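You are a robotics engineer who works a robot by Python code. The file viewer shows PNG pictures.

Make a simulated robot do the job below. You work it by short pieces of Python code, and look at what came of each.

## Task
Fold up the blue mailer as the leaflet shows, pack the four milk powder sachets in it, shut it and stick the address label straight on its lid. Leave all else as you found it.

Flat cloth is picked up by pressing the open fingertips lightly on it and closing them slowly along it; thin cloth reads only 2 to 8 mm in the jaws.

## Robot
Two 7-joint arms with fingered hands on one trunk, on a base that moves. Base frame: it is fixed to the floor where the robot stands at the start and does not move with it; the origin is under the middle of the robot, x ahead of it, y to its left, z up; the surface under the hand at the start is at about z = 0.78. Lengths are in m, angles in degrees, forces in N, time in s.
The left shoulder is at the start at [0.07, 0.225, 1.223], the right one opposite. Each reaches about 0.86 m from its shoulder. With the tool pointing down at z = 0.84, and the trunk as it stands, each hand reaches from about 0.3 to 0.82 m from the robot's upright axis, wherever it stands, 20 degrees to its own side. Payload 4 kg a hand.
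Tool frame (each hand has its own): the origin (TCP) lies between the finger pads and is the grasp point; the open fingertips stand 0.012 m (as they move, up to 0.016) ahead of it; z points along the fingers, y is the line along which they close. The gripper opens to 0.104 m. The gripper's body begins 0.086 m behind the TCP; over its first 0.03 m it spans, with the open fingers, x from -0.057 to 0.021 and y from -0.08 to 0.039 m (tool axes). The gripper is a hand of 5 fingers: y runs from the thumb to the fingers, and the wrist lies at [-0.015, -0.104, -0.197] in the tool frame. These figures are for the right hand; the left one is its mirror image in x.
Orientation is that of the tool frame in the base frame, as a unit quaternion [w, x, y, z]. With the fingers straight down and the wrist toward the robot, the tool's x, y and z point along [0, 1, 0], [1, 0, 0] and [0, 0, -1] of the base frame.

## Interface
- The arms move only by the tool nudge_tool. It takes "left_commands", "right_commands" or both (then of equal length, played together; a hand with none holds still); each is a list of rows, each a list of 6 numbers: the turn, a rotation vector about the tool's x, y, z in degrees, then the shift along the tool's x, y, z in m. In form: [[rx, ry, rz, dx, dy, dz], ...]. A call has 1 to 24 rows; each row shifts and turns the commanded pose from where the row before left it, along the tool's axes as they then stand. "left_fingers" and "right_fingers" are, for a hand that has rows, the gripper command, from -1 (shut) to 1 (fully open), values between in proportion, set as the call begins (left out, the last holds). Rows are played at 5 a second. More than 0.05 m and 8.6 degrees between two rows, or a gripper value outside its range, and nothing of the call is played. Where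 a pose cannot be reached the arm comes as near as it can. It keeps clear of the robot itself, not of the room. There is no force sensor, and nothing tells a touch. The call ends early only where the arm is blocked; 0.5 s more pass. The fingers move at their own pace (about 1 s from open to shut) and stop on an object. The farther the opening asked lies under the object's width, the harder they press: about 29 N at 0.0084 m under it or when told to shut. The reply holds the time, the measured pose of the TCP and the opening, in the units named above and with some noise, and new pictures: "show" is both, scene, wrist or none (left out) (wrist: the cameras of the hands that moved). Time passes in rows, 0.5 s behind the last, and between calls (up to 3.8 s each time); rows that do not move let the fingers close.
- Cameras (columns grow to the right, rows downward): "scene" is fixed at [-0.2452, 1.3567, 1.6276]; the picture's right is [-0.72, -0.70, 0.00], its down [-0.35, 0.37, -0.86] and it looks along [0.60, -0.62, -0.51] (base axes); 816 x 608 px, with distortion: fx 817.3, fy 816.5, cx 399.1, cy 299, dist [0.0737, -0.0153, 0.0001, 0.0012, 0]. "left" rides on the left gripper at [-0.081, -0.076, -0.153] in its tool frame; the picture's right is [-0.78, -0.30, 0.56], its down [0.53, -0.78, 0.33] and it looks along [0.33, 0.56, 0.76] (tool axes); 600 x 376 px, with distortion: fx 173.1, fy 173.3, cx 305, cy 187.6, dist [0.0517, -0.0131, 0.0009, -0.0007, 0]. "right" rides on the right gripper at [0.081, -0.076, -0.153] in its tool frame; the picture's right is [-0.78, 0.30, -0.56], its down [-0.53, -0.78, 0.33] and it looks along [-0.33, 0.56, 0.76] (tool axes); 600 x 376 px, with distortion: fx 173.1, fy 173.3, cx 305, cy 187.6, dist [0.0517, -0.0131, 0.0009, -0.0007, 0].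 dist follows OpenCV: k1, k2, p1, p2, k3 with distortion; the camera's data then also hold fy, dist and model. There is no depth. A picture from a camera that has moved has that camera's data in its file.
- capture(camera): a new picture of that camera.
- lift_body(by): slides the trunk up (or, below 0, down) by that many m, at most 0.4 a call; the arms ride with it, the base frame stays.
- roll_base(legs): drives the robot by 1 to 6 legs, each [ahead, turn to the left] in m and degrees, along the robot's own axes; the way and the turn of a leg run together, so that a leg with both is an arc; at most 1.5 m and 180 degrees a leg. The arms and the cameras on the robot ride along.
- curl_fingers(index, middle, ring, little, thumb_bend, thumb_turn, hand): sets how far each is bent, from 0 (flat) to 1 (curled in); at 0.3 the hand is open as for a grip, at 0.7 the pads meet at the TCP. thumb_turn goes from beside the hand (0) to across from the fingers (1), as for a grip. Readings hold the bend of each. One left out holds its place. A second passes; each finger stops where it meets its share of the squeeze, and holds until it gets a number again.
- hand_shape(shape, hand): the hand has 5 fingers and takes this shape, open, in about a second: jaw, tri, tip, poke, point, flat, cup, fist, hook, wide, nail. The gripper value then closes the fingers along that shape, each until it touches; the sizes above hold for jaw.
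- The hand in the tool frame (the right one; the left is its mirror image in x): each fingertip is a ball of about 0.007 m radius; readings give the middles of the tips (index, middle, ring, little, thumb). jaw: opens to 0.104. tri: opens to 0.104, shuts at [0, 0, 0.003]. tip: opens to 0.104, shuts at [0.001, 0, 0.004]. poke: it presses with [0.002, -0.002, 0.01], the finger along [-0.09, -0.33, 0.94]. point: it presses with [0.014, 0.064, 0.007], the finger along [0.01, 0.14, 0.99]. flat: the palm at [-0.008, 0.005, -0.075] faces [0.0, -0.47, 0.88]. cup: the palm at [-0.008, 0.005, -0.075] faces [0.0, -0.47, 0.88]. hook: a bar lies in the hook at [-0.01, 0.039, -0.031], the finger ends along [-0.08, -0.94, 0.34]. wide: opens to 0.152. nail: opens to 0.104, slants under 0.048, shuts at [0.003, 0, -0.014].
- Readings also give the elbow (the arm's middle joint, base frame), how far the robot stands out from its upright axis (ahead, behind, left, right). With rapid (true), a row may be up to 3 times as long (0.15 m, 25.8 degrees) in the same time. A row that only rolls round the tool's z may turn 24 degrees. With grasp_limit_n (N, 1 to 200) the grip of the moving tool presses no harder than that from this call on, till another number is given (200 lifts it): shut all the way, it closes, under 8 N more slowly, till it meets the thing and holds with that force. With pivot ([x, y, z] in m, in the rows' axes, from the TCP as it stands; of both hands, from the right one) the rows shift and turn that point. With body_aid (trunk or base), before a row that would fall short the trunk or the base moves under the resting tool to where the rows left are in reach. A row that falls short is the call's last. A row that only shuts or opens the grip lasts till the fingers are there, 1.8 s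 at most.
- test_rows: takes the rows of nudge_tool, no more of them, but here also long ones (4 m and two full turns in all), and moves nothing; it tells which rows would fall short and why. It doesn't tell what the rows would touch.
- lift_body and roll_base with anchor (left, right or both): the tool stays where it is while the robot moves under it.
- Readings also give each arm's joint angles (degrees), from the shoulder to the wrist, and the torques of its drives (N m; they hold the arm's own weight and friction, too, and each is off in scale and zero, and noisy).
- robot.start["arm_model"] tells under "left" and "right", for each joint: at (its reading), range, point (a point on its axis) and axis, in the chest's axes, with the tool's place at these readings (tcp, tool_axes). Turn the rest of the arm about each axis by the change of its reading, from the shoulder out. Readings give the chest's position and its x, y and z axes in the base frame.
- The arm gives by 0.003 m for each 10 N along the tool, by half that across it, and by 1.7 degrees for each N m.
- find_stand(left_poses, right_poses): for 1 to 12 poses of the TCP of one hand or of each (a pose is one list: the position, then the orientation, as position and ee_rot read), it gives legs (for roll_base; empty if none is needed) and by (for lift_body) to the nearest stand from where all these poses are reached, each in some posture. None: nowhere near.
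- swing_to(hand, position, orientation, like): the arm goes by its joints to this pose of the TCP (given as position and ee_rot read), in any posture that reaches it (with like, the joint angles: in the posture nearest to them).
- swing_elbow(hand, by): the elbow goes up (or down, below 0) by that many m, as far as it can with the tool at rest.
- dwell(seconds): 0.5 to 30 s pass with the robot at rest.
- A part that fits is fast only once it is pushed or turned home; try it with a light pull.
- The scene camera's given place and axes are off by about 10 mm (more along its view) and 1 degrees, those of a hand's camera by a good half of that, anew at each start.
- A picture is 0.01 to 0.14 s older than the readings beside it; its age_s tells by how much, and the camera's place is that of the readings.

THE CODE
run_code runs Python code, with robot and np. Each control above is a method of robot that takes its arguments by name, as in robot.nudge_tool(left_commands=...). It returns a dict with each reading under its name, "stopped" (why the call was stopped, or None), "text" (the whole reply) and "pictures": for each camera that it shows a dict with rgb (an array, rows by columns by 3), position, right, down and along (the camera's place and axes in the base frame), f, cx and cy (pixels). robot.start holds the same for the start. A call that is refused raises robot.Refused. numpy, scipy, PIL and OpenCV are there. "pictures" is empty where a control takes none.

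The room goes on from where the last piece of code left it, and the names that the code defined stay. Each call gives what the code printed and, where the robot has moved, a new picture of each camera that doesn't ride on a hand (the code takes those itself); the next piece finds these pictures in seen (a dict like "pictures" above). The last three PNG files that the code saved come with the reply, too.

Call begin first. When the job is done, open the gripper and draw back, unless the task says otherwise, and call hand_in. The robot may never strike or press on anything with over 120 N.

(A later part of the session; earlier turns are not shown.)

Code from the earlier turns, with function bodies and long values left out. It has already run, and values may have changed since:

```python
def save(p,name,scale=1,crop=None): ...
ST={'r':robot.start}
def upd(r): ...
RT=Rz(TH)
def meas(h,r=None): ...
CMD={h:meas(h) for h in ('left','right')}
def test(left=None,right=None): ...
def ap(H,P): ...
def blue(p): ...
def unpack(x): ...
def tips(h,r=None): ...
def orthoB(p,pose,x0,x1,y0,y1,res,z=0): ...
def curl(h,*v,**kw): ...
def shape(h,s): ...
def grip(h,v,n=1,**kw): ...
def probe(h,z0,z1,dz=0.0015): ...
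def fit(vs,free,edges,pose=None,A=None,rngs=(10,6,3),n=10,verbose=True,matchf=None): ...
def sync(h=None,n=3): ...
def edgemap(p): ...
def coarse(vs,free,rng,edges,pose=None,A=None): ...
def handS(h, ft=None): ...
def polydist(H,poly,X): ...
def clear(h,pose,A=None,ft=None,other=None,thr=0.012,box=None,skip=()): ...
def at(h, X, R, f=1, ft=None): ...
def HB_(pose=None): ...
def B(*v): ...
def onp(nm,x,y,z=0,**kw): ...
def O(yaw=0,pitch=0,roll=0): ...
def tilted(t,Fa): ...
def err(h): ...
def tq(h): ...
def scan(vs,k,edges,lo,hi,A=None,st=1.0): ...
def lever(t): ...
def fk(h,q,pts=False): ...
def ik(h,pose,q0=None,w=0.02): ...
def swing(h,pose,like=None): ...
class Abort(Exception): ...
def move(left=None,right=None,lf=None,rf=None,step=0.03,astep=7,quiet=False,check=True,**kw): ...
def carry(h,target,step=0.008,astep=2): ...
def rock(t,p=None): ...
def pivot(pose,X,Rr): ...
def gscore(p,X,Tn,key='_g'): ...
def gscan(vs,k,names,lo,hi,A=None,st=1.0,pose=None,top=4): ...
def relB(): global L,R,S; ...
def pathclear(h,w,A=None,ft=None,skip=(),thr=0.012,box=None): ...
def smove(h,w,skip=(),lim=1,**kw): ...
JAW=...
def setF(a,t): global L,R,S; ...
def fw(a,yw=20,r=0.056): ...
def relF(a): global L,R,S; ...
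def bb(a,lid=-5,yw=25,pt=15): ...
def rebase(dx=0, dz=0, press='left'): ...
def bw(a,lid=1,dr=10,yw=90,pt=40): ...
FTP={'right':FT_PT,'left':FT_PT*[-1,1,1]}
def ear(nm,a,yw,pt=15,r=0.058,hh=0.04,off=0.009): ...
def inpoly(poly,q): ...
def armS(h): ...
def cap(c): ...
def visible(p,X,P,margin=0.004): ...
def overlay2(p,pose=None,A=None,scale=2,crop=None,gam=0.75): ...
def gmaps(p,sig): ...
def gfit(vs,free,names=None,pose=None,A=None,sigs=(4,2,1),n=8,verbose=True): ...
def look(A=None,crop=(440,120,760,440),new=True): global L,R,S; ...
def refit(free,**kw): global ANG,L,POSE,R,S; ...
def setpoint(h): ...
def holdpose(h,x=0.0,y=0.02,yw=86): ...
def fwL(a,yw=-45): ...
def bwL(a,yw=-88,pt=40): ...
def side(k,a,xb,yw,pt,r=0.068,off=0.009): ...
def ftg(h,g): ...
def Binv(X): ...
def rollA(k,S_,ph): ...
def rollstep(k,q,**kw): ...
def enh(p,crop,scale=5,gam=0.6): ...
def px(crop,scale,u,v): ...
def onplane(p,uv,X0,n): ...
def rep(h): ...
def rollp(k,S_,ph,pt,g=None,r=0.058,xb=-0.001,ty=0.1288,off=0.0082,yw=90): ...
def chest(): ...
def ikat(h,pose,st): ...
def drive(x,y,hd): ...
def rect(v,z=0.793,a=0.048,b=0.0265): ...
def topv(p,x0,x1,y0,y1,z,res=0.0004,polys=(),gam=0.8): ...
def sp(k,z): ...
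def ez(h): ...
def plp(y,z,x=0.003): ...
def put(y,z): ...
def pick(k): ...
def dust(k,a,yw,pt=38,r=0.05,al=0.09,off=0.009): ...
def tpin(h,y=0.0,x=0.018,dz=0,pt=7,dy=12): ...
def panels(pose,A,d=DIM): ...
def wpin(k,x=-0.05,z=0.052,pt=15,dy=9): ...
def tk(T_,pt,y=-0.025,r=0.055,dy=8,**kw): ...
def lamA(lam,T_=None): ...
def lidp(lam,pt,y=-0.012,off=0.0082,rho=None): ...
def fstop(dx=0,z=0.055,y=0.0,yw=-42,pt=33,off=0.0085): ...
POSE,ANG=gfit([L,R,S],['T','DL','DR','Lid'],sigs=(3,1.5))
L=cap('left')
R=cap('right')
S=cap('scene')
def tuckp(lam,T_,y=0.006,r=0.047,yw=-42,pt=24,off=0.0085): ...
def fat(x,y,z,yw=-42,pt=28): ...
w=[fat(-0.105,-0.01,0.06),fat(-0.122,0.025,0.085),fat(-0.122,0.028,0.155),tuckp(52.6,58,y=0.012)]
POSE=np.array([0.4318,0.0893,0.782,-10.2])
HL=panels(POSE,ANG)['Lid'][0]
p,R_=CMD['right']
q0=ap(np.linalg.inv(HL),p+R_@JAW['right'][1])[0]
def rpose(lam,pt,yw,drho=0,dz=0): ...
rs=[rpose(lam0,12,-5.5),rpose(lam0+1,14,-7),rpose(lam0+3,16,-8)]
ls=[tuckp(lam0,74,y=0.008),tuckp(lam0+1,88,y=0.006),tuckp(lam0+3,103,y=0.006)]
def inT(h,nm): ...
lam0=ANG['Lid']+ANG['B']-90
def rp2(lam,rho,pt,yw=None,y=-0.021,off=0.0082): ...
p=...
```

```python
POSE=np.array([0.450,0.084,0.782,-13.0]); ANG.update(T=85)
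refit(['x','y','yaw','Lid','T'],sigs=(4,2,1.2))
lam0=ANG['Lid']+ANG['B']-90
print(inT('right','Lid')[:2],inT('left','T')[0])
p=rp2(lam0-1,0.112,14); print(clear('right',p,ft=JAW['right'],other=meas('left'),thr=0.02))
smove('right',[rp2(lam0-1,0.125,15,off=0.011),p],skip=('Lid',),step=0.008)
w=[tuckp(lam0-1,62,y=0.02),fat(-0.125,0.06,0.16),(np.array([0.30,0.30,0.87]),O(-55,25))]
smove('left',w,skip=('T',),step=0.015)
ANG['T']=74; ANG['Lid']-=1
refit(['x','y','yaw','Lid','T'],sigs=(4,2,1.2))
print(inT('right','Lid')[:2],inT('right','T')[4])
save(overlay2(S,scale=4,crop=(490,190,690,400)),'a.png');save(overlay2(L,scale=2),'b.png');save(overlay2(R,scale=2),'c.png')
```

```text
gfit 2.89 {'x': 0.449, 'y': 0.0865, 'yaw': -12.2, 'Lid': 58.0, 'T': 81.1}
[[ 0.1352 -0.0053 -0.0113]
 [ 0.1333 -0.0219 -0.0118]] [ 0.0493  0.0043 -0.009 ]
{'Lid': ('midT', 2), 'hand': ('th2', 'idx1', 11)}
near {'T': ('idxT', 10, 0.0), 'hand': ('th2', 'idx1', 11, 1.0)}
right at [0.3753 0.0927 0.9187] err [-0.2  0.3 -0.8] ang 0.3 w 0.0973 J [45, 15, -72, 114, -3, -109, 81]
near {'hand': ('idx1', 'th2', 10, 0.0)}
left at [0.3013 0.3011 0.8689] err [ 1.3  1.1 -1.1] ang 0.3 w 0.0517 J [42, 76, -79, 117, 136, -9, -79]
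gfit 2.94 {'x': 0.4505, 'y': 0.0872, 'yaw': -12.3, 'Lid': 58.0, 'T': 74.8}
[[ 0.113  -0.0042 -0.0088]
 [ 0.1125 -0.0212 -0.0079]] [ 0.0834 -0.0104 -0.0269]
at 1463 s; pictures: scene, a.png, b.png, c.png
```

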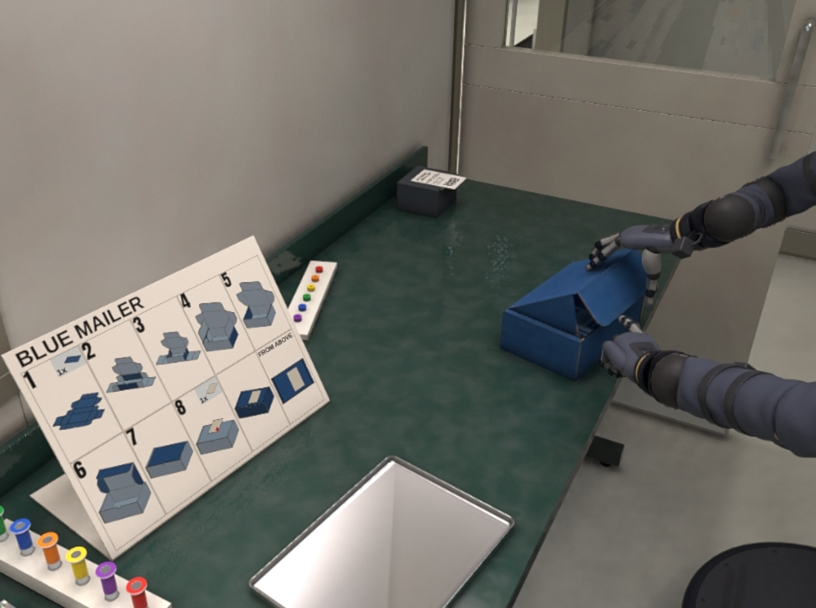

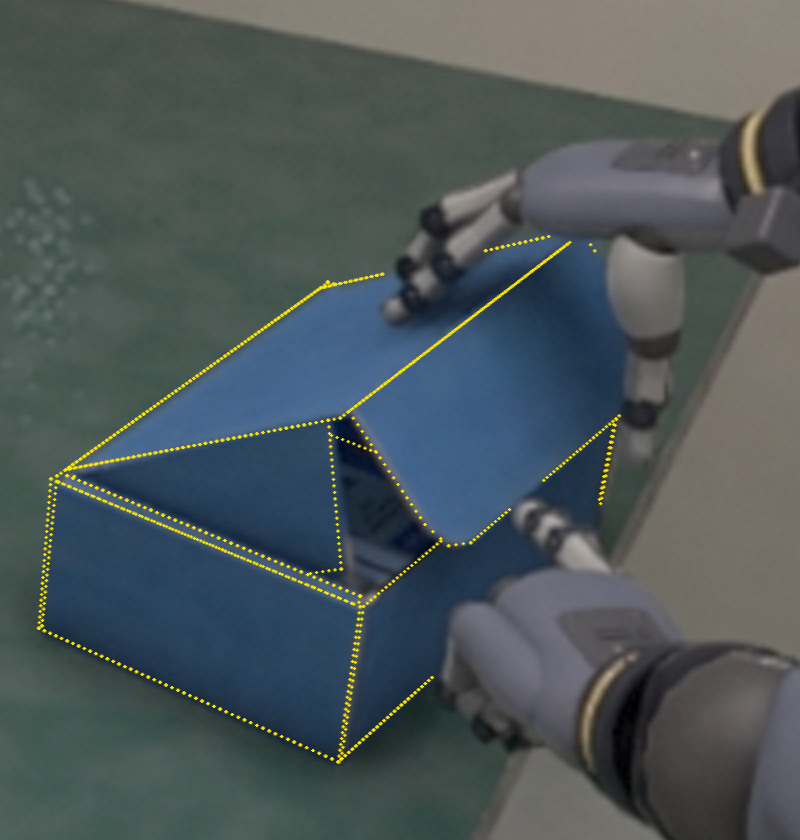

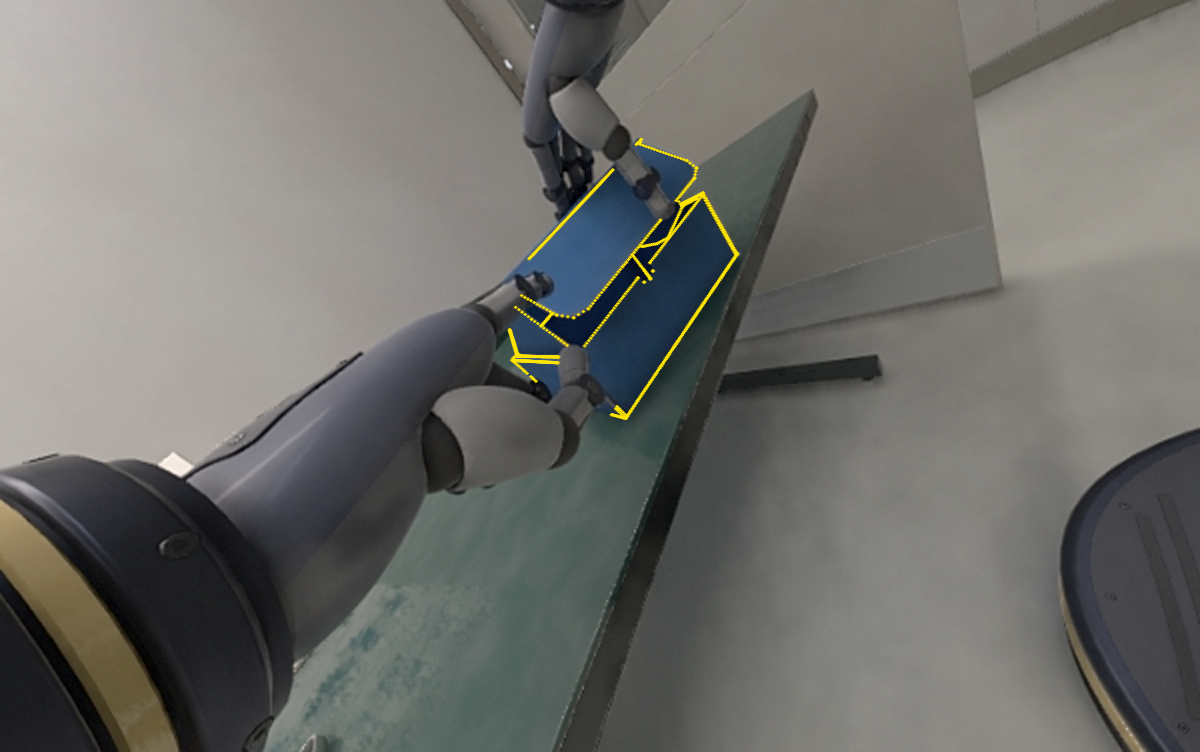

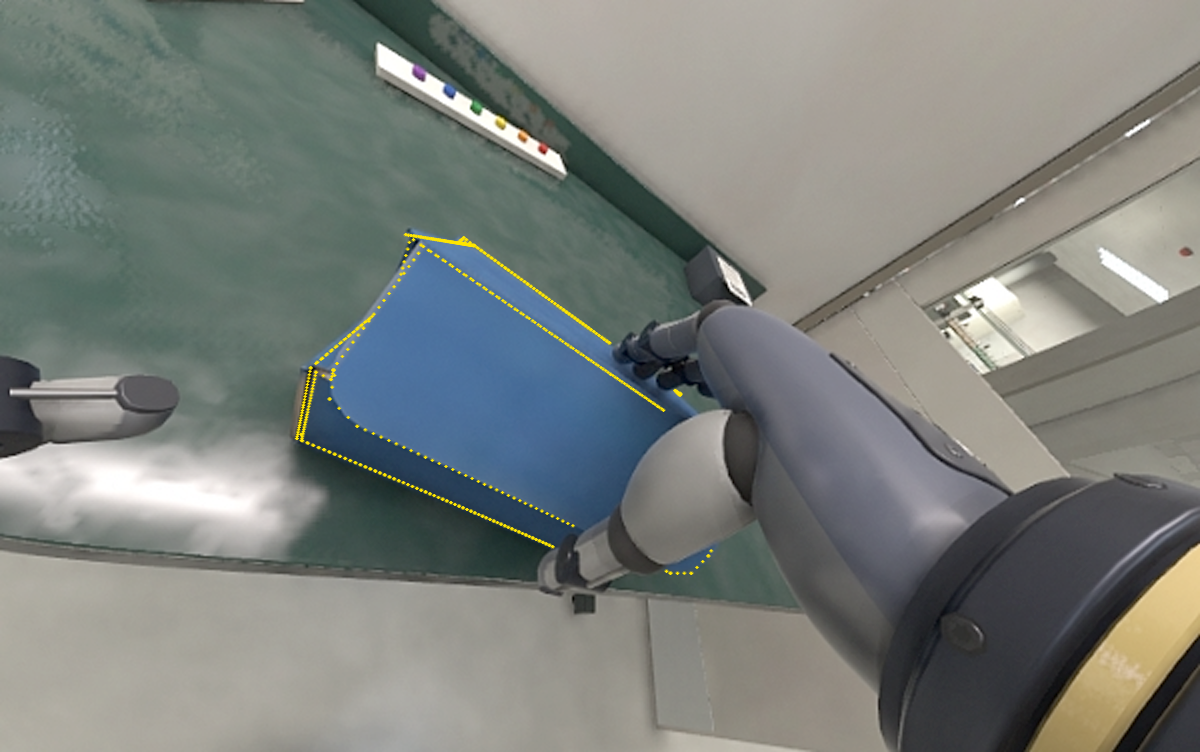

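```python
def cg(lam,T_,rho=0.097,r=0.050,y=0.0,off=0.0082):
    kw=dict(Lid=lam+90-ANG['B'],T=T_)
    Xf=Binv(onp('Lid',rho,y,-off,**kw))[0]; Xt=Binv(onp('T',r,y,-off,**kw))[0]
    d=np.hypot(*(Xf-Xt)[[0,2]]); pt=np.degrees(np.arctan2(Xf[2]-Xt[2],Xf[0]-Xt[0])); g=((d-0.0005)/2-0.007)/0.026-1
    return at('right',B(*Xt),O(POSE[3],pt),4,ftg('right',g)),g,pt
CG=[(55,62),(55,76),(55,90),(55,104),(61,104),(66,102)]
for q in CG:
    p,g,pt=cg(*q); print(q,'g %.2f pt %.1f'%(g,pt),clear('right',p,lamA(*q),ftg('right',g),thr=0.008),[ikat('right',p,st)[0][5] for st in (chest(),chest()+[-0.06,0,0.05,0],chest()+[-0.1,0,0.05,0],chest()+[-0.1,0,0.0,0])])
print(chest(),ST['r']['right_joint angles'],ST['r']['left_joint angles'])
```

```text
(55, 62) g 0.58 pt -4.9 {'Lid': ('midT', -1), 'T': ('thT', 0)} [-111, -97, -92, -98]
(55, 76) g 0.48 pt 1.8 {'Lid': ('midT', -1), 'T': ('thT', 0)} [-108, -94, -88, -95]
(55, 90) g 0.35 pt 8.6 {'Lid': ('midT', -1), 'T': ('thT', 0)} [-103, -89, -84, -91]
(55, 104) g 0.19 pt 15.2 {'Lid': ('midT', -1), 'T': ('thT', 0)} [-99, -85, -80, -87]
(61, 104) g 0.19 pt 21.2 {'Lid': ('midT', -1), 'T': ('thT', 0)} [-94, -81, -76, -83]
(66, 102) g 0.21 pt 25.3 {'Lid': ('midT', -1), 'T': ('thT', 0)} [-90, -78, -74, -80]
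[-0.1149  0.0948  1.2227  2.0243] [45.4, 15.0, -72.2, 114.2, -3.3, -109.1, 81.3] [41.5, 75.5, -78.9, 117.2, 135.6, -9.2, -78.7]
at 1463 s; pictures: none, as the robot has not moved
```

```python
upd(robot.roll_base(legs=[[-0.07,0]],anchor='both')); upd(robot.lift_body(by=0.04,anchor='both')); sync(); print(chest(),ST['r']['right_joint angles'])
refit(['x','y','yaw','Lid','T'],sigs=(3,1.5))
smove('right',[rp2(57,0.105,5,y=-0.015),rp2(55,0.098,-4,y=-0.011)],skip=('Lid',),step=0.006,astep=3)
p,g,pt=cg(55,60); move(right=p,rf=g,step=0.004)
ANG['Lid']=55+90-ANG['B']
refit(['x','y','yaw','Lid','T'],sigs=(3,1.5))
print(inT('right','Lid')[:3],inT('right','T')[4])
save(overlay2(S,scale=4,crop=(490,190,690,400)),'a.png');save(overlay2(L,scale=3,crop=(200,0,420,230)),'b.png')
```

```text
[-0.1864  0.092   1.2597  2.0841] [46.8, 13.9, -70.8, 98.6, -2.1, -95.0, 80.6]
gfit 2.74 {'x': 0.4486, 'y': 0.088, 'yaw': -12.6, 'Lid': 57.6, 'T': 74.0}
right at [0.3928 0.1017 0.9339] err [ 1.2  0.6 -0.8] ang 0.2 w 0.0946 J [52, 9, -60, 88, 17, -97, 70]
right at [0.4037 0.0986 0.9332] err [ 0.5  0.5 -1.1] ang 0.1 w 0.0914 J [52, 9, -58, 85, 19, -96, 68]
gfit 2.80 {'x': 0.446, 'y': 0.0876, 'yaw': -12.1, 'Lid': 54.8, 'T': 73.7}
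[[ 0.0924  0.0077 -0.0085]
 [ 0.0875 -0.0107 -0.0119]
 [ 0.0945 -0.026  -0.0136]] [ 0.0407  0.0022 -0.0133]
at 1478 s; pictures: scene, a.png, b.png
```

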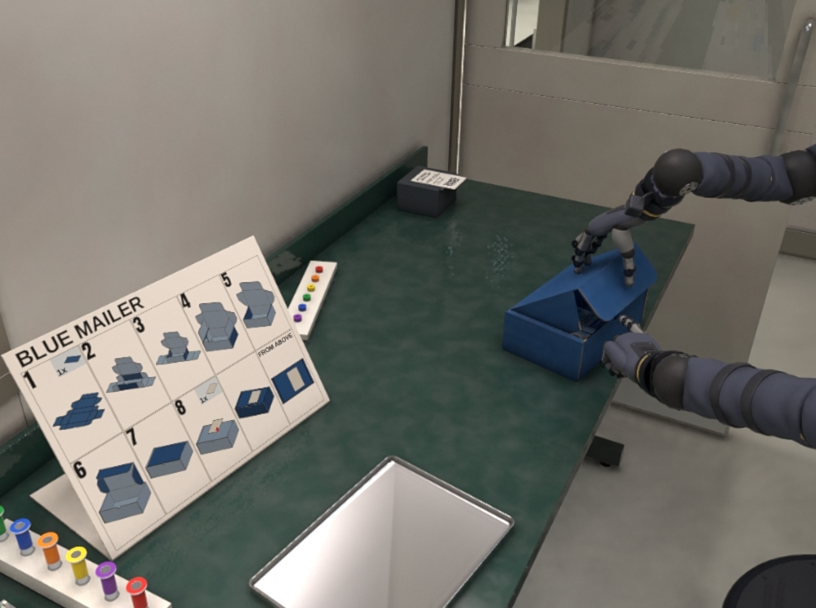

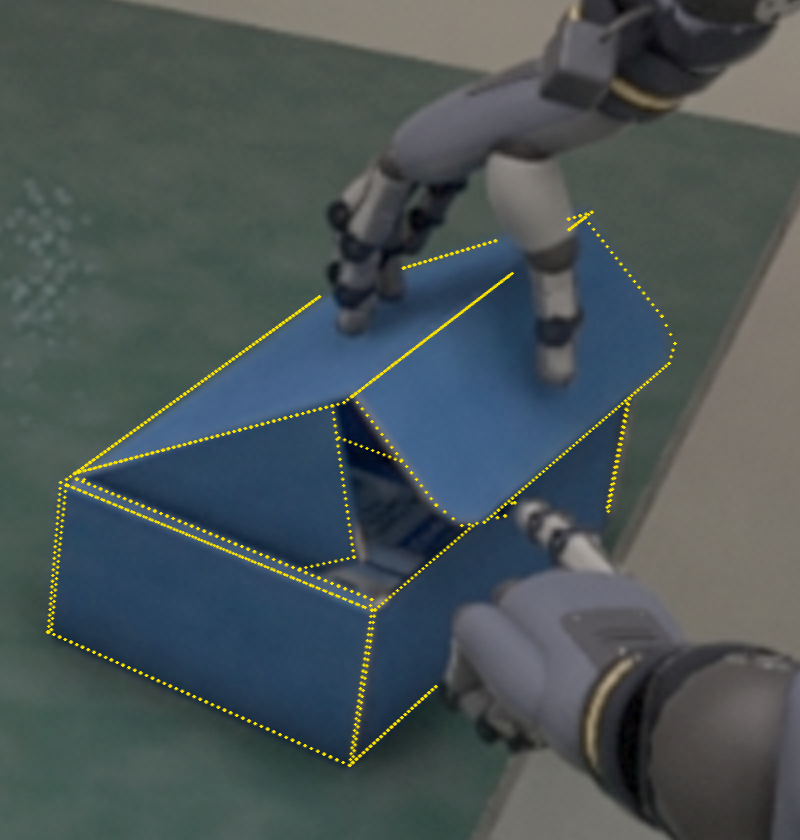

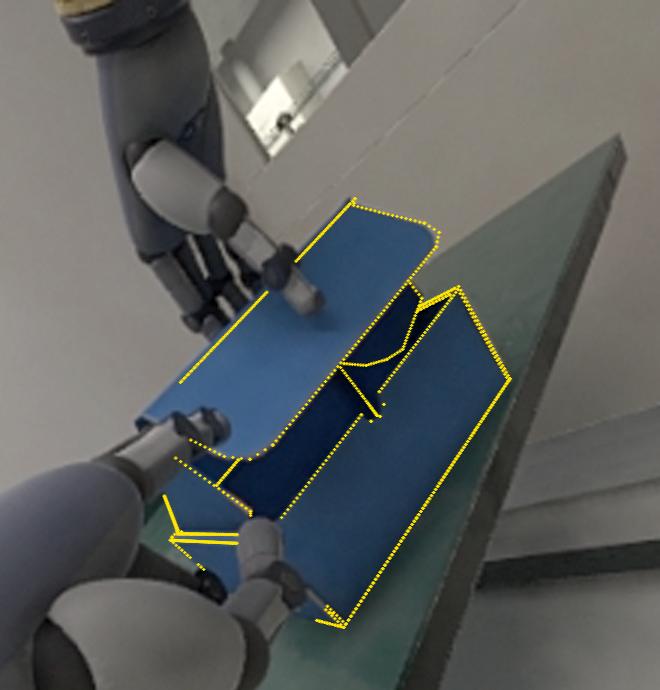

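```python
def cstep(lam,T_,**kw):
    p,g,pt=cg(lam,T_,**kw); move(right=p,rf=g,step=0.004,astep=2.5,quiet=True)
    print((lam,T_),'g %.2f w %.4f pt %.0f'%(g,ST['r']['right_width'],pt),ez('right'))
cstep(55,76,rho=0.091,r=0.054)
cstep(55,90,rho=0.093,r=0.053)
ANG['T']=88
refit(['x','y','yaw','Lid','T'],sigs=(3,1.5)); print(inT('right','Lid')[:3],inT('right','T')[4])
cstep(55,104,rho=0.095,r=0.051)
ANG['T']=101
refit(['x','y','yaw','Lid','T'],sigs=(3,1.5)); print(inT('right','Lid')[:3],inT('right','T')[4])
print('tip',np.round(Binv(onp('T',0.074,0,0)),4),'wall',np.round(Binv(onp('F',0.08,0,0)),4))
save(overlay2(S,scale=4,crop=(490,190,690,400)),'a.png');save(overlay2(L,scale=3,crop=(200,0,420,230)),'b.png')
```

```text
(55, 76) g 0.63 w 0.0915 pt 1 [-1.2  0.6 -1.1]
(55, 90) g 0.44 w 0.0915 pt 8 [-2.8 -0.2  0.1]
gfit 2.87 {'x': 0.4452, 'y': 0.0887, 'yaw': -12.2, 'Lid': 57.8, 'T': 82.8}
[[ 0.0897  0.0038 -0.0141]
 [ 0.0847 -0.0138 -0.0189]
 [ 0.0917 -0.0292 -0.0193]] [ 0.0451 -0.0018 -0.0068]
(55, 104) g 0.23 w 0.0896 pt 15 [-1.4  2.2 -1.5]
gfit 2.95 {'x': 0.4512, 'y': 0.0868, 'yaw': -12.0, 'Lid': 59.2, 'T': 88.2}
[[ 0.093   0.0082 -0.0159]
 [ 0.0876 -0.0096 -0.0217]
 [ 0.0953 -0.0241 -0.0208]] [ 0.048   0.0027 -0.008 ]
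tip [[-0.0928 -0.      0.0933]] wall [[-0.0778 -0.      0.08  ]]
at 1486 s; pictures: scene, a.png, b.png
```

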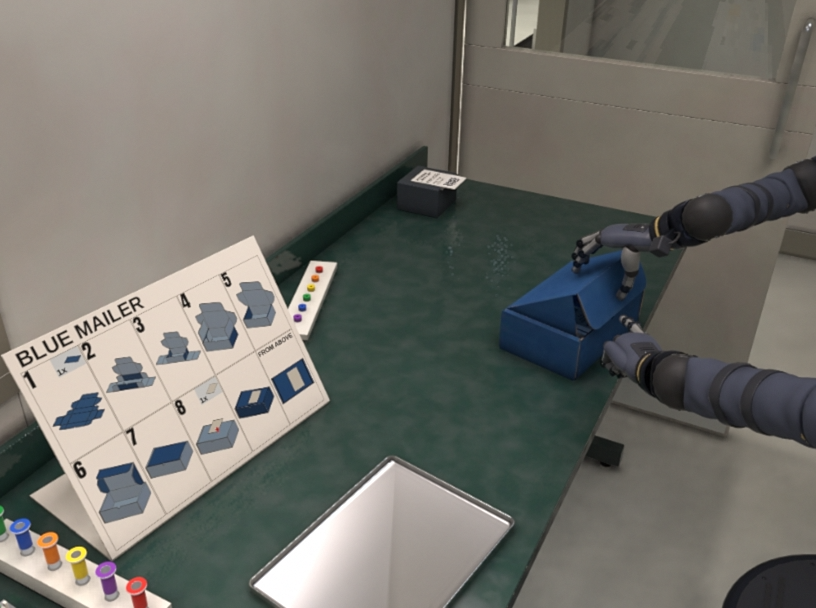

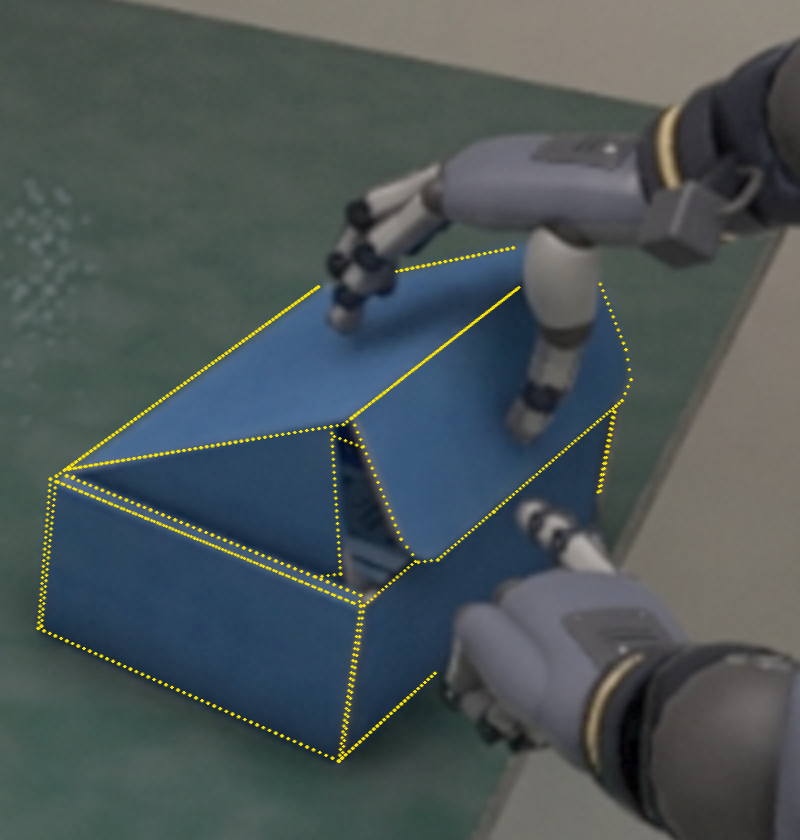

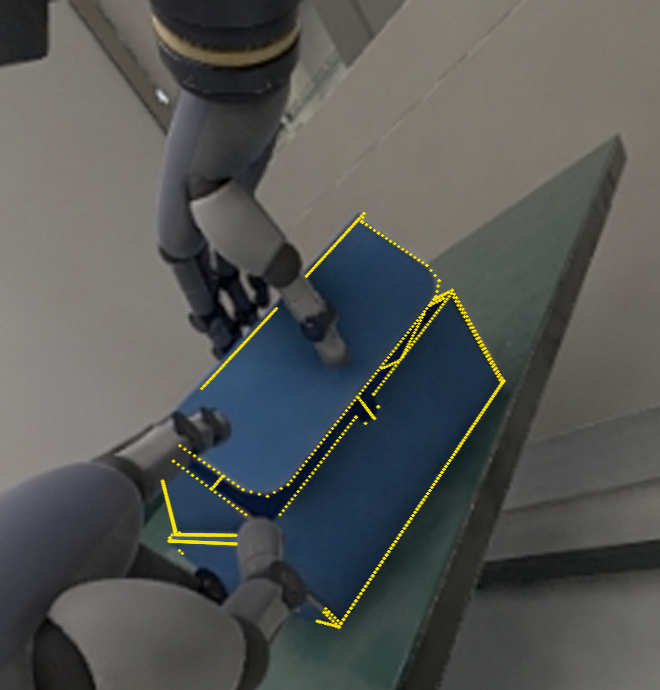

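```python
print(ST['r']['right_bend'],ST['r']['right_fingertips'],ST['r']['right_shape'])
curl('right',index=0.47,middle=0.49,ring=0.49)
print(ST['r']['right_bend'],ST['r']['right_fingertips'],ST['r']['right_width'])
refit(['x','y','yaw','Lid','T'],sigs=(3,1.5)); print(inT('right','Lid')[:3],inT('right','T')[4])
print('tip',np.round(Binv(onp('T',0.074,0,0)),4),'wall',np.round(Binv(onp('F',0.08,0,0)),4))
save(overlay2(S,scale=4,crop=(490,190,690,400)),'a.png');save(overlay2(L,scale=3,crop=(200,0,420,230)),'b.png')
```

```text
[0.38, 0.33, 0.38, 0.38, 0.37, 0.99] [[0.0058, 0.047, 0.0048], [-0.012, 0.055, 0.0044], [-0.0265, 0.0489, -0.0003], [-0.0424, 0.0507, -0.0149], [-0.0001, -0.045, 0.0038]] jaw
[0.47, 0.56, 0.49, 0.43, 0.44, 1.0] [[0.0057, 0.0369, 0.0043], [-0.0108, 0.0271, 0.0018], [-0.0271, 0.0355, 0.0006], [-0.0417, 0.0433, -0.0126], [0.0006, -0.0399, 0.0038]] 0.0609
gfit 2.99 {'x': 0.455, 'y': 0.0868, 'yaw': -12.3, 'Lid': 63.0, 'T': 83.8}
[[ 0.1019  0.0061 -0.015 ]
 [ 0.111  -0.0104 -0.0105]
 [ 0.1053 -0.0267 -0.0169]] [ 0.0356  0.0009 -0.0067]
tip [[-0.0982  0.      0.0852]] wall [[-0.0778  0.      0.08  ]]
at 1489 s; pictures: scene, a.png, b.png
```

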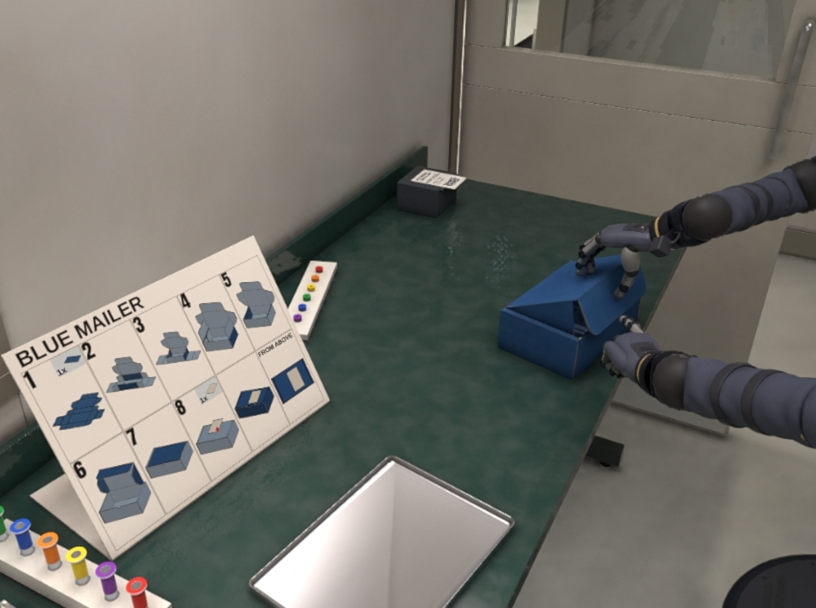

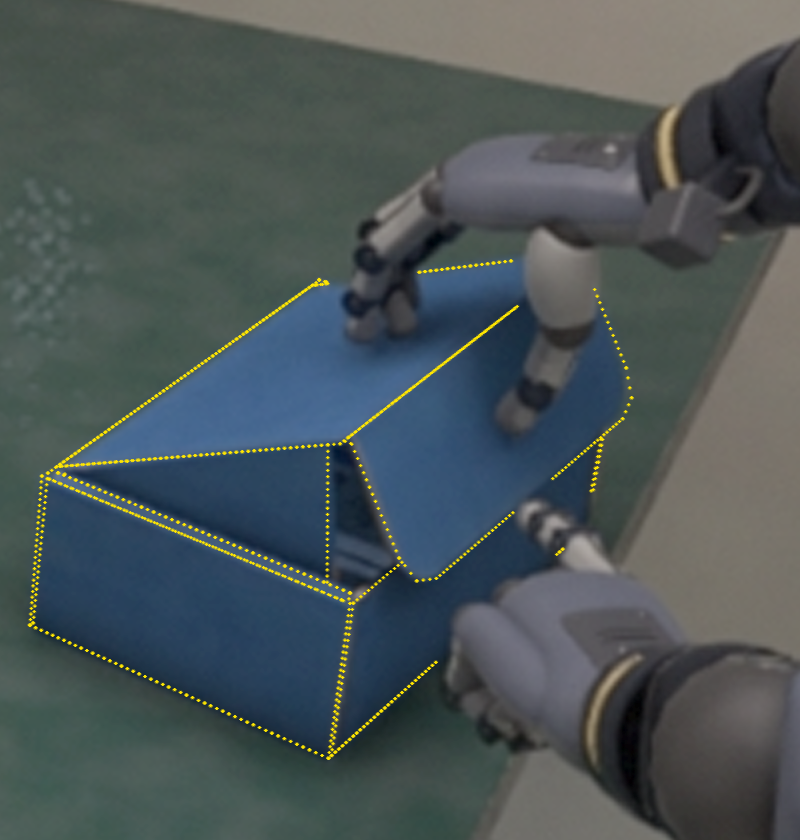

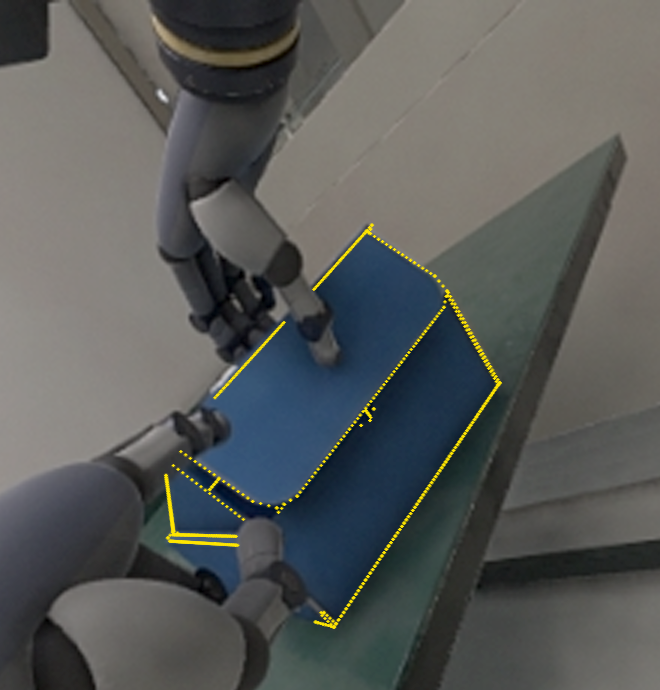

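```python
p,R_=CMD['right']
move(right=[(p+[-0.002,0,0.03],R_),(p+[0.0,0,0.085],R_)],step=0.012)
shape('right','jaw'); grip('right',-1,4)
ANG.update(Lid=42,T=76)
refit(['x','y','yaw','Lid','T'],sigs=(6,3,1.5))
save(overlay2(S,scale=4,crop=(490,190,690,400)),'a.png')
def post(yw=70,pt=5,y=0.0,z=0.058,gap=0.0,ft=None):
    ft=ftg('right',-1) if ft is None else ft
    R_=O(POSE[3]+yw,pt); x=0.12
    for i in range(4):
        p=(B(x,y,z),R_); c=clear('right',p,ft=ft,thr=0.2); x-=c['B'][1]/1000-gap
    return (B(x,y,z),R_)
for yw in (30,60,90):
    p=post(yw); print(yw,np.round(p[0],3),clear('right',p,lamA(58,100),ftg('right',-1),thr=0.015),[ikat('right',p,st) for st in ((-0.11,0.09,1.22,2),(-0.06,0.09,1.22,2))])
for yw in (-45,-55,-65):
    p=tuckp(58,103,y=0,yw=yw); print(yw,clear('left',p,lamA(58,103),FTP['left'],thr=0.015),[ikat('left',p,st) for st in ((-0.11,0.09,1.22,2),(-0.06,0.09,1.22,2))])
```

```text
right at [0.4112 0.0953 1.0008] err [ 0.6 -0.8 -2.4] ang 0.1 w 0.0589 J [54, 11, -64, 98, 3, -99, 73]
gfit 2.81 {'x': 0.455, 'y': 0.0868, 'yaw': -12.0, 'Lid': 46.5, 'T': 75.2}
30 [0.563 0.064 0.84 ] {'B': ('th2', 0), 'Lid': ('th2', 0)} [([41, 8, -39, 72, 17, -61, 20], 0.0), ([35, 12, -40, 86, 14, -67, 25], 0.0)]
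60 [0.556 0.065 0.84 ] {'B': ('th2', 0), 'Lid': ('th2', 0)} [([44, 10, -35, 65, 46, -59, -23], 0.0), ([37, 15, -37, 80, 43, -62, -15], 0.0)]
90 [0.545 0.068 0.84 ] {'B': ('idx2', 0), 'Lid': ('idx2', 0)} [([52, 6, -32, 46, 65, -71, -64], 0.0), ([43, 12, -33, 67, 64, -73, -54], 0.0)]
-45 {'T': ('idxT', 0)} [([8, 39, -40, 118, 33, -35, 2], 0.0), ([3, 44, -43, 126, 22, -33, 12], 0.0)]
-55 {'T': ('idxT', 0)} [([10, 38, -35, 112, 60, -38, -26], 0.0), ([6, 44, -39, 120, 52, -33, -17], 0.0)]
-65 {'F': ('lit1', 9), 'T': ('lit1', -2), 'RL': ('lit2', 15), 'IL': ('lit2', 15)} [([13, 33, -30, 104, 76, -49, -47], 0.0), ([7, 39, -32, 113, 74, -44, -43], 0.0)]
at 1497 s; pictures: scene, a.png
```

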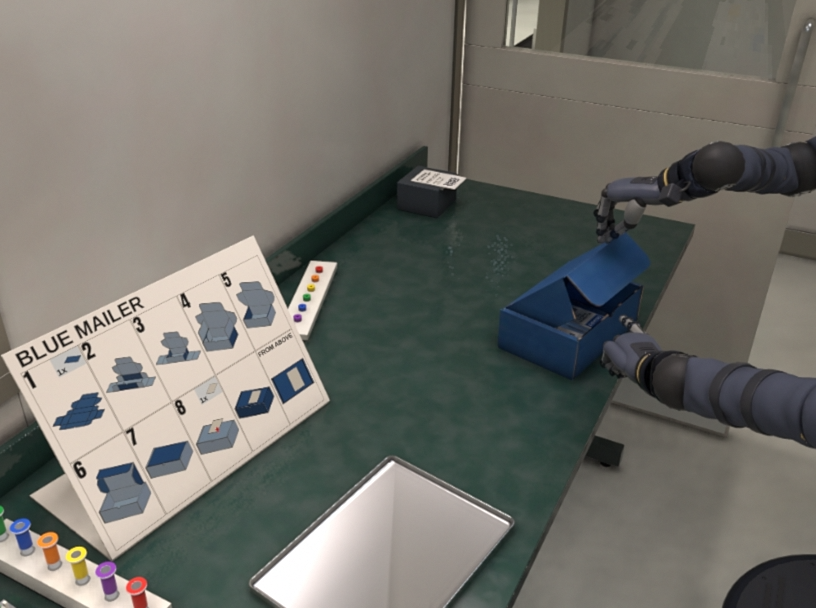

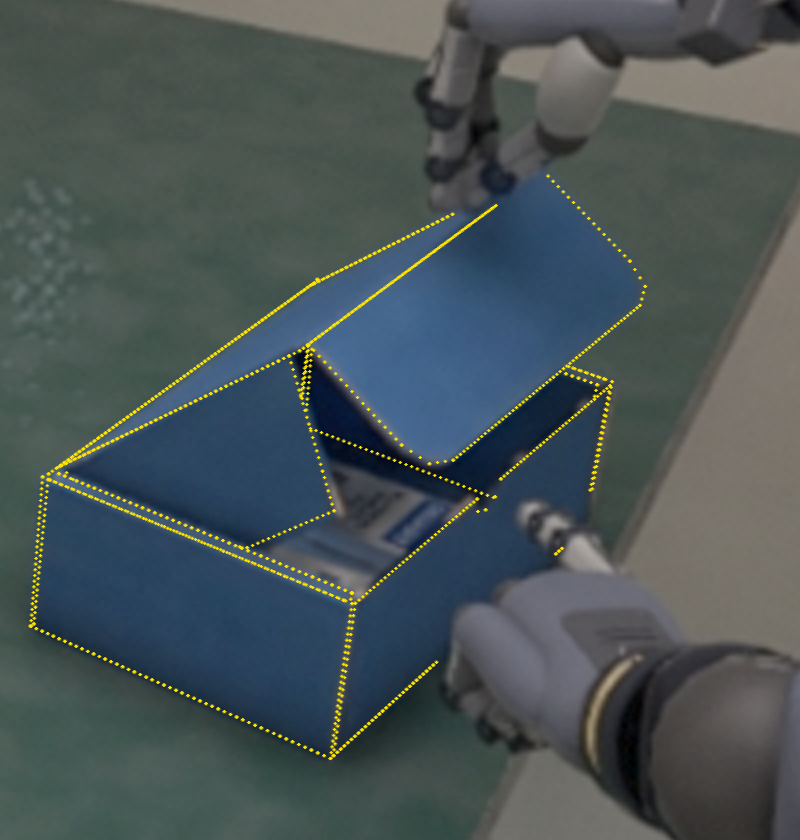

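```python
move(left=(np.array([0.33,0.34,0.88]),O(-62,25)),right=(np.array([0.46,0.02,1.02]),O(35,10)),step=0.025)
upd(robot.swing_elbow(hand='left',by=-0.15)); print(ST['r']['left_joint angles'])
upd(robot.roll_base(legs=[[0.105,0]],anchor='both')); upd(robot.lift_body(by=-0.04,anchor='both')); sync(); print(chest(),ST['r']['left_joint angles'],ST['r']['right_joint angles'])
upd(robot.swing_elbow(hand='left',by=-0.15)); sync(); print(ST['r']['left_joint angles'])
grip('right',0.6,4)
ft=np.array(ST['r']['right_fingertips'])
def post(roll=8,gap=0.0,z=0.058,y=0.0,dyw=3):
    R_=O(POSE[3]+90+dyw,0,roll); x=0.12
    for i in range(4):
        c=clear('right',(B(x,y,z),R_),ft=ft,thr=0.2); x-=c['B'][1]/1000-gap
    return (B(x,y,z),R_)
for rl in (-10,10):
    p=post(rl); print(rl,np.round(Binv(p[0]+ft@p[1].T),4).tolist(),np.round(Binv(p[0]+p[1]@[-0.015,-0.104,-0.197]),3),clear('right',p,ft=ft,thr=0.015),ikat('right',p,chest()))
```

```text
left at [0.3303 0.3408 0.8806] err [0.3 0.8 0.6] ang 0.3 w 0.0517 J [44, 61, -70, 86, 142, -35, -90]
right at [0.459  0.0194 1.0167] err [-1.  -0.6 -3.3] ang 0.2 w 0.0 J [61, 34, -59, 92, 52, -58, 18]
[12.7, 31.2, -3.9, 86.3, 88.4, -69.9, -69.3]
[-0.0799  0.0959  1.2254  1.8251] [-8.3, 37.1, 6.6, 111.4, 91.2, -67.7, -61.0] [57.3, 43.3, -56.0, 117.7, 48.9, -68.9, 32.3]
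[1.9, 6.4, 27.6, 111.6, 69.9, -101.5, -66.1]
-10 [[0.0918, 0.0485, 0.0528], [0.109, 0.0496, 0.0557], [0.1245, 0.0507, 0.0631], [0.1366, 0.0485, 0.0781], [0.1034, -0.0503, 0.0553]] [[ 0.086 -0.105  0.255]] {'B': ('idx2', 0), 'Lid': ('idx2', 0), 'T': ('cam', 4), 'DR': ('cam', 11)} ([45, 11, -35, 65, 56, -71, -59], 0.0)
10 [[0.0843, 0.0485, 0.0551], [0.1015, 0.0496, 0.0519], [0.1186, 0.0507, 0.0535], [0.1351, 0.0487, 0.0635], [0.0964, -0.0503, 0.0552]] [[ 0.148 -0.101  0.249]] {'B': ('idxT', 0), 'Lid': ('idx2', 2)} ([56, 4, -32, 38, 65, -81, -63], 0.0)
at 1511 s; pictures: scene
```

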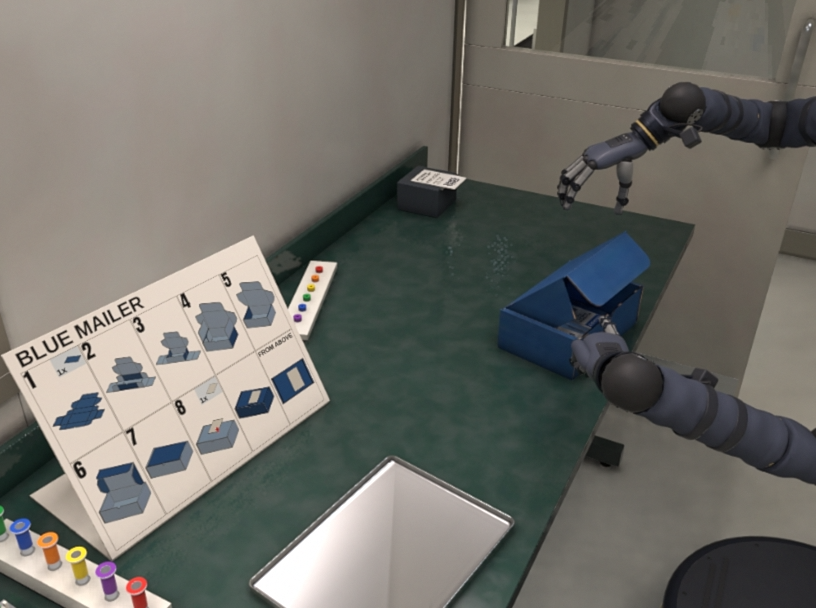

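```python
print(RT.T@np.array(ST['r']['left_elbow']))
upd(robot.swing_elbow(hand='left',by=0.04)); sync('left'); print(ST['r']['left_joint angles'])
refit(['x','y','yaw','Lid','T'],sigs=(3,1.5))
pp=post(10,dyw=-4,gap=0.001); print(np.round(Binv(pp[0]+ft@pp[1].T),4).tolist())
ex=HB_()[:3,0]
w=[(pp[0]+0.012*ex+[0,0,0.12],pp[1]),(pp[0]+0.012*ex,pp[1]),pp]
smove('right',w,lim=0,step=0.025)
lam0=ANG['Lid']+ANG['B']-90
w=[fat(-0.135,0.06,0.16,yw=-55,pt=24),tuckp(lam0,ANG['T']-14,y=0,yw=-50,pt=20,r=0.05)]
smove('left',w,step=0.02)
refit(['x','y','yaw','Lid','T'],sigs=(3,1.5))
save(overlay2(S,scale=4,crop=(480,170,690,400)),'a.png');save(overlay2(L,scale=2),'b.png');save(overlay2(R,scale=2),'c.png')
```

```text
[0.0102 0.3689 0.8953]
[-6.3, 27.9, 12.8, 111.5, 85.2, -77.8, -61.0]
gfit 2.91 {'x': 0.4565, 'y': 0.0853, 'yaw': -12.0, 'Lid': 46.5, 'T': 74.9}
[[0.0873, 0.0493, 0.0551], [0.1045, 0.0483, 0.0519], [0.1216, 0.0473, 0.0535], [0.1378, 0.0433, 0.0635], [0.0873, -0.0503, 0.0552]]
near {'B': ('th2', 1, 1.0), 'Lid': ('th2', 2, 1.0)}
right at [0.5467 0.0674 0.8411] err [1.2 0.9 1.1] ang 0.2 w 0.084 J [61, 14, -60, 46, 90, -67, -51]
near {'T': ('idxT', 11, 1.0)}
left at [0.3284 0.1745 0.8979] err [-1.3  0.2 -1.4] ang 0.1 w 0.0517 J [-4, 13, -12, 130, 41, -72, -28]
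gfit 2.68 {'x': 0.4554, 'y': 0.0835, 'yaw': -12.0, 'Lid': 48.0, 'T': 72.2}
at 1520 s; pictures: scene, a.png, b.png, c.png
```

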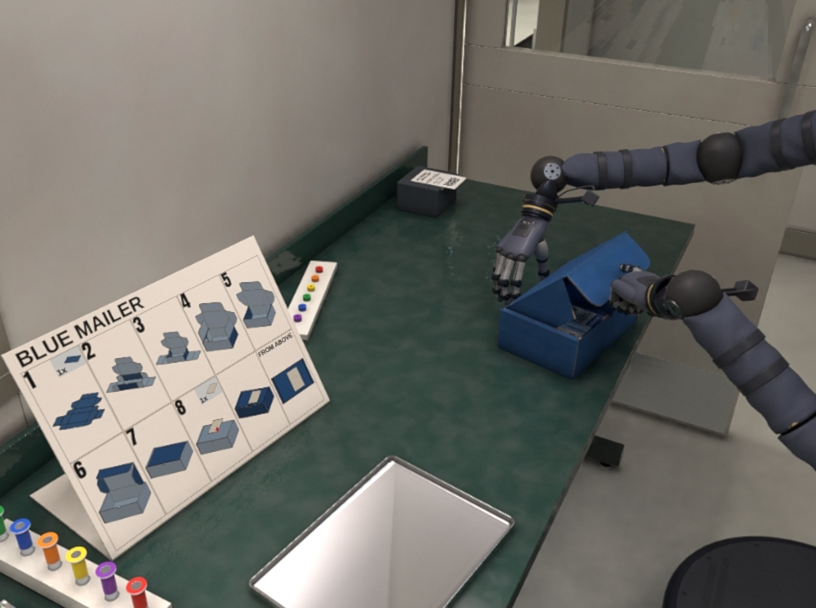

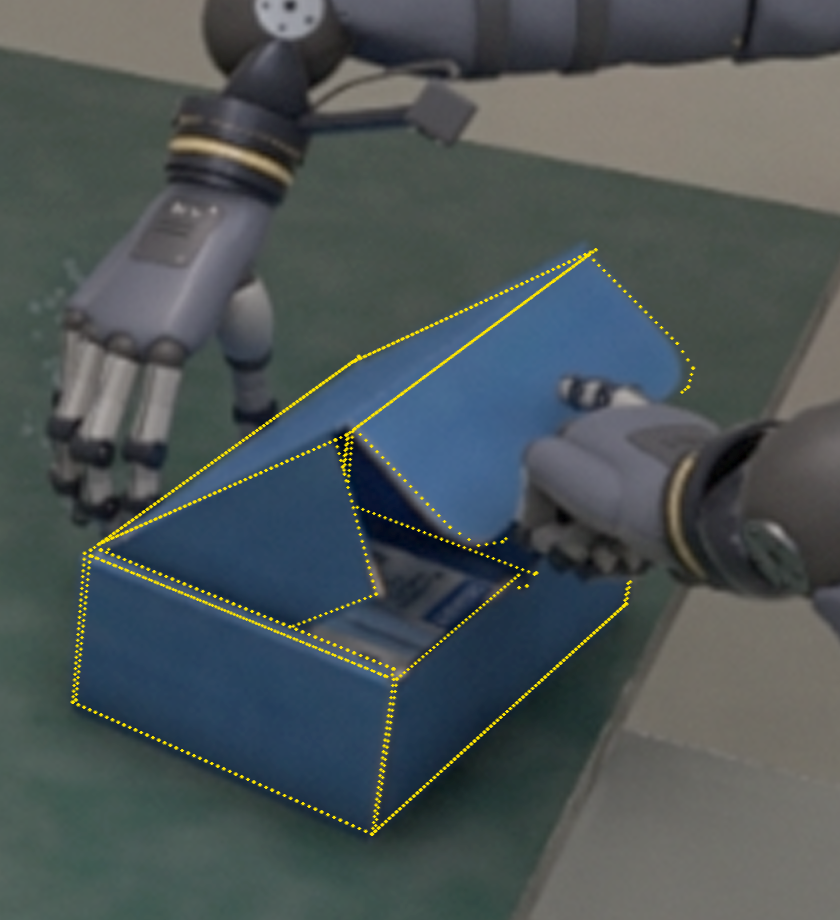

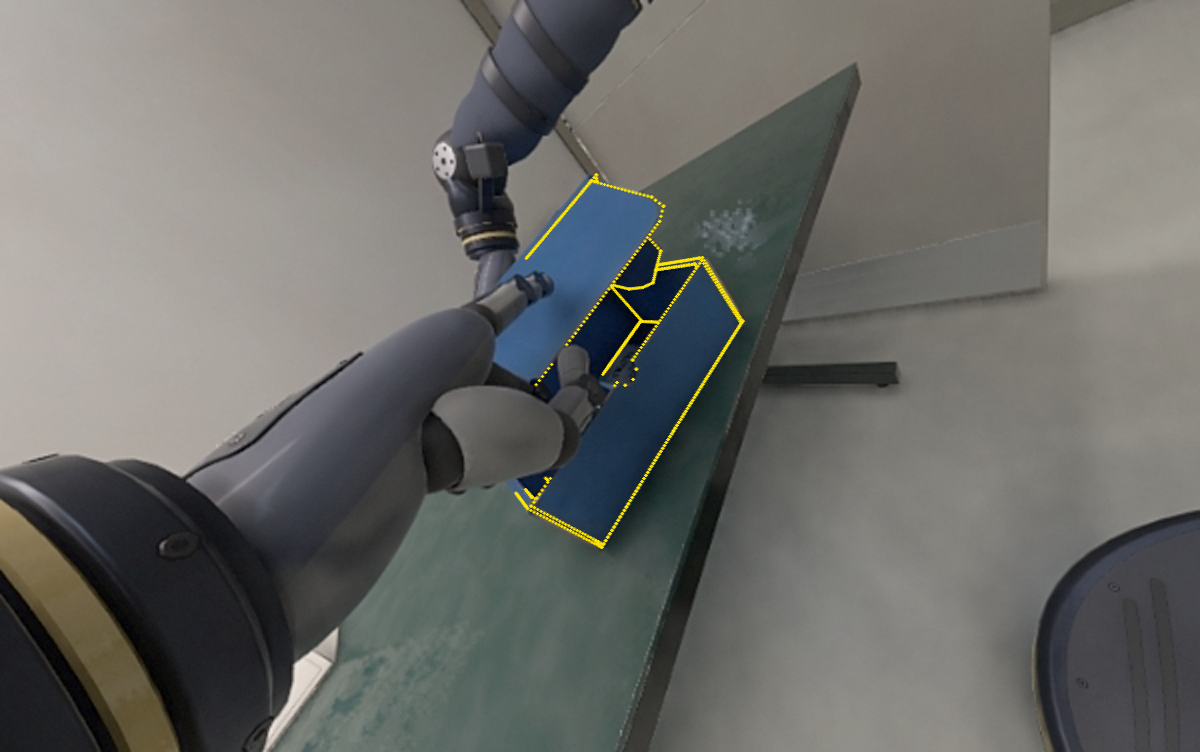

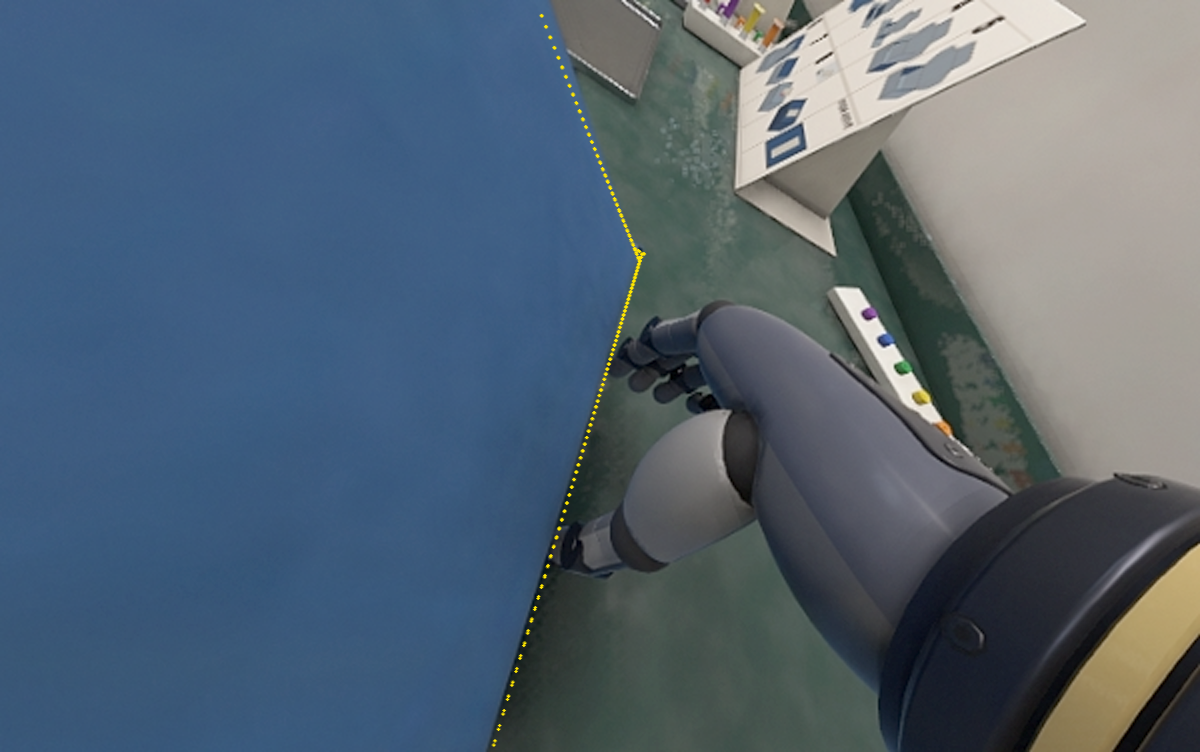

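```python
POSE=np.array([0.457,0.0845,0.782,-12.0])
TQ=[(47,76),(49,88),(51,99),(53,108)]
ls=[tuckp(l,t,y=0,yw=-50,pt=22,r=0.052,off=0.008) for l,t in TQ]
for q,p in zip(TQ,ls): print(q,clear('left',p,lamA(*q),FTP['left'],thr=0.012))
move(left=ls,step=0.005)
ANG.update(Lid=53,T=104)
refit(['x','y','yaw','Lid','T'],sigs=(3,1.5)); print(inT('left','T')[0])
print('tip',np.round(Binv(onp('T',0.074,0,0)),4),'wall',np.round(Binv(onp('F',0.08,0,0)),4))
save(overlay2(S,scale=4,crop=(480,170,690,400)),'a.png');save(overlay2(L,scale=2),'b.png')
```

```text
(47, 76) {'T': ('idxT', 0)}
(49, 88) {'T': ('idxT', 0)}
(51, 99) {'T': ('idxT', 0)}
(53, 108) {'T': ('idxT', 0)}
left at [0.3475 0.1684 0.8464] err [-0.1 -0.  -0.1] ang 0.8 w 0.0572 J [-6, 13, -13, 120, 45, -60, -36]
gfit 2.99 {'x': 0.4637, 'y': 0.0838, 'yaw': -12.5, 'Lid': 61.2, 'T': 92.0}
[ 0.023   0.0005 -0.0066]
tip [[-0.0888 -0.      0.0852]] wall [[-0.0778 -0.      0.08  ]]
at 1524 s; pictures: scene, a.png, b.png
```

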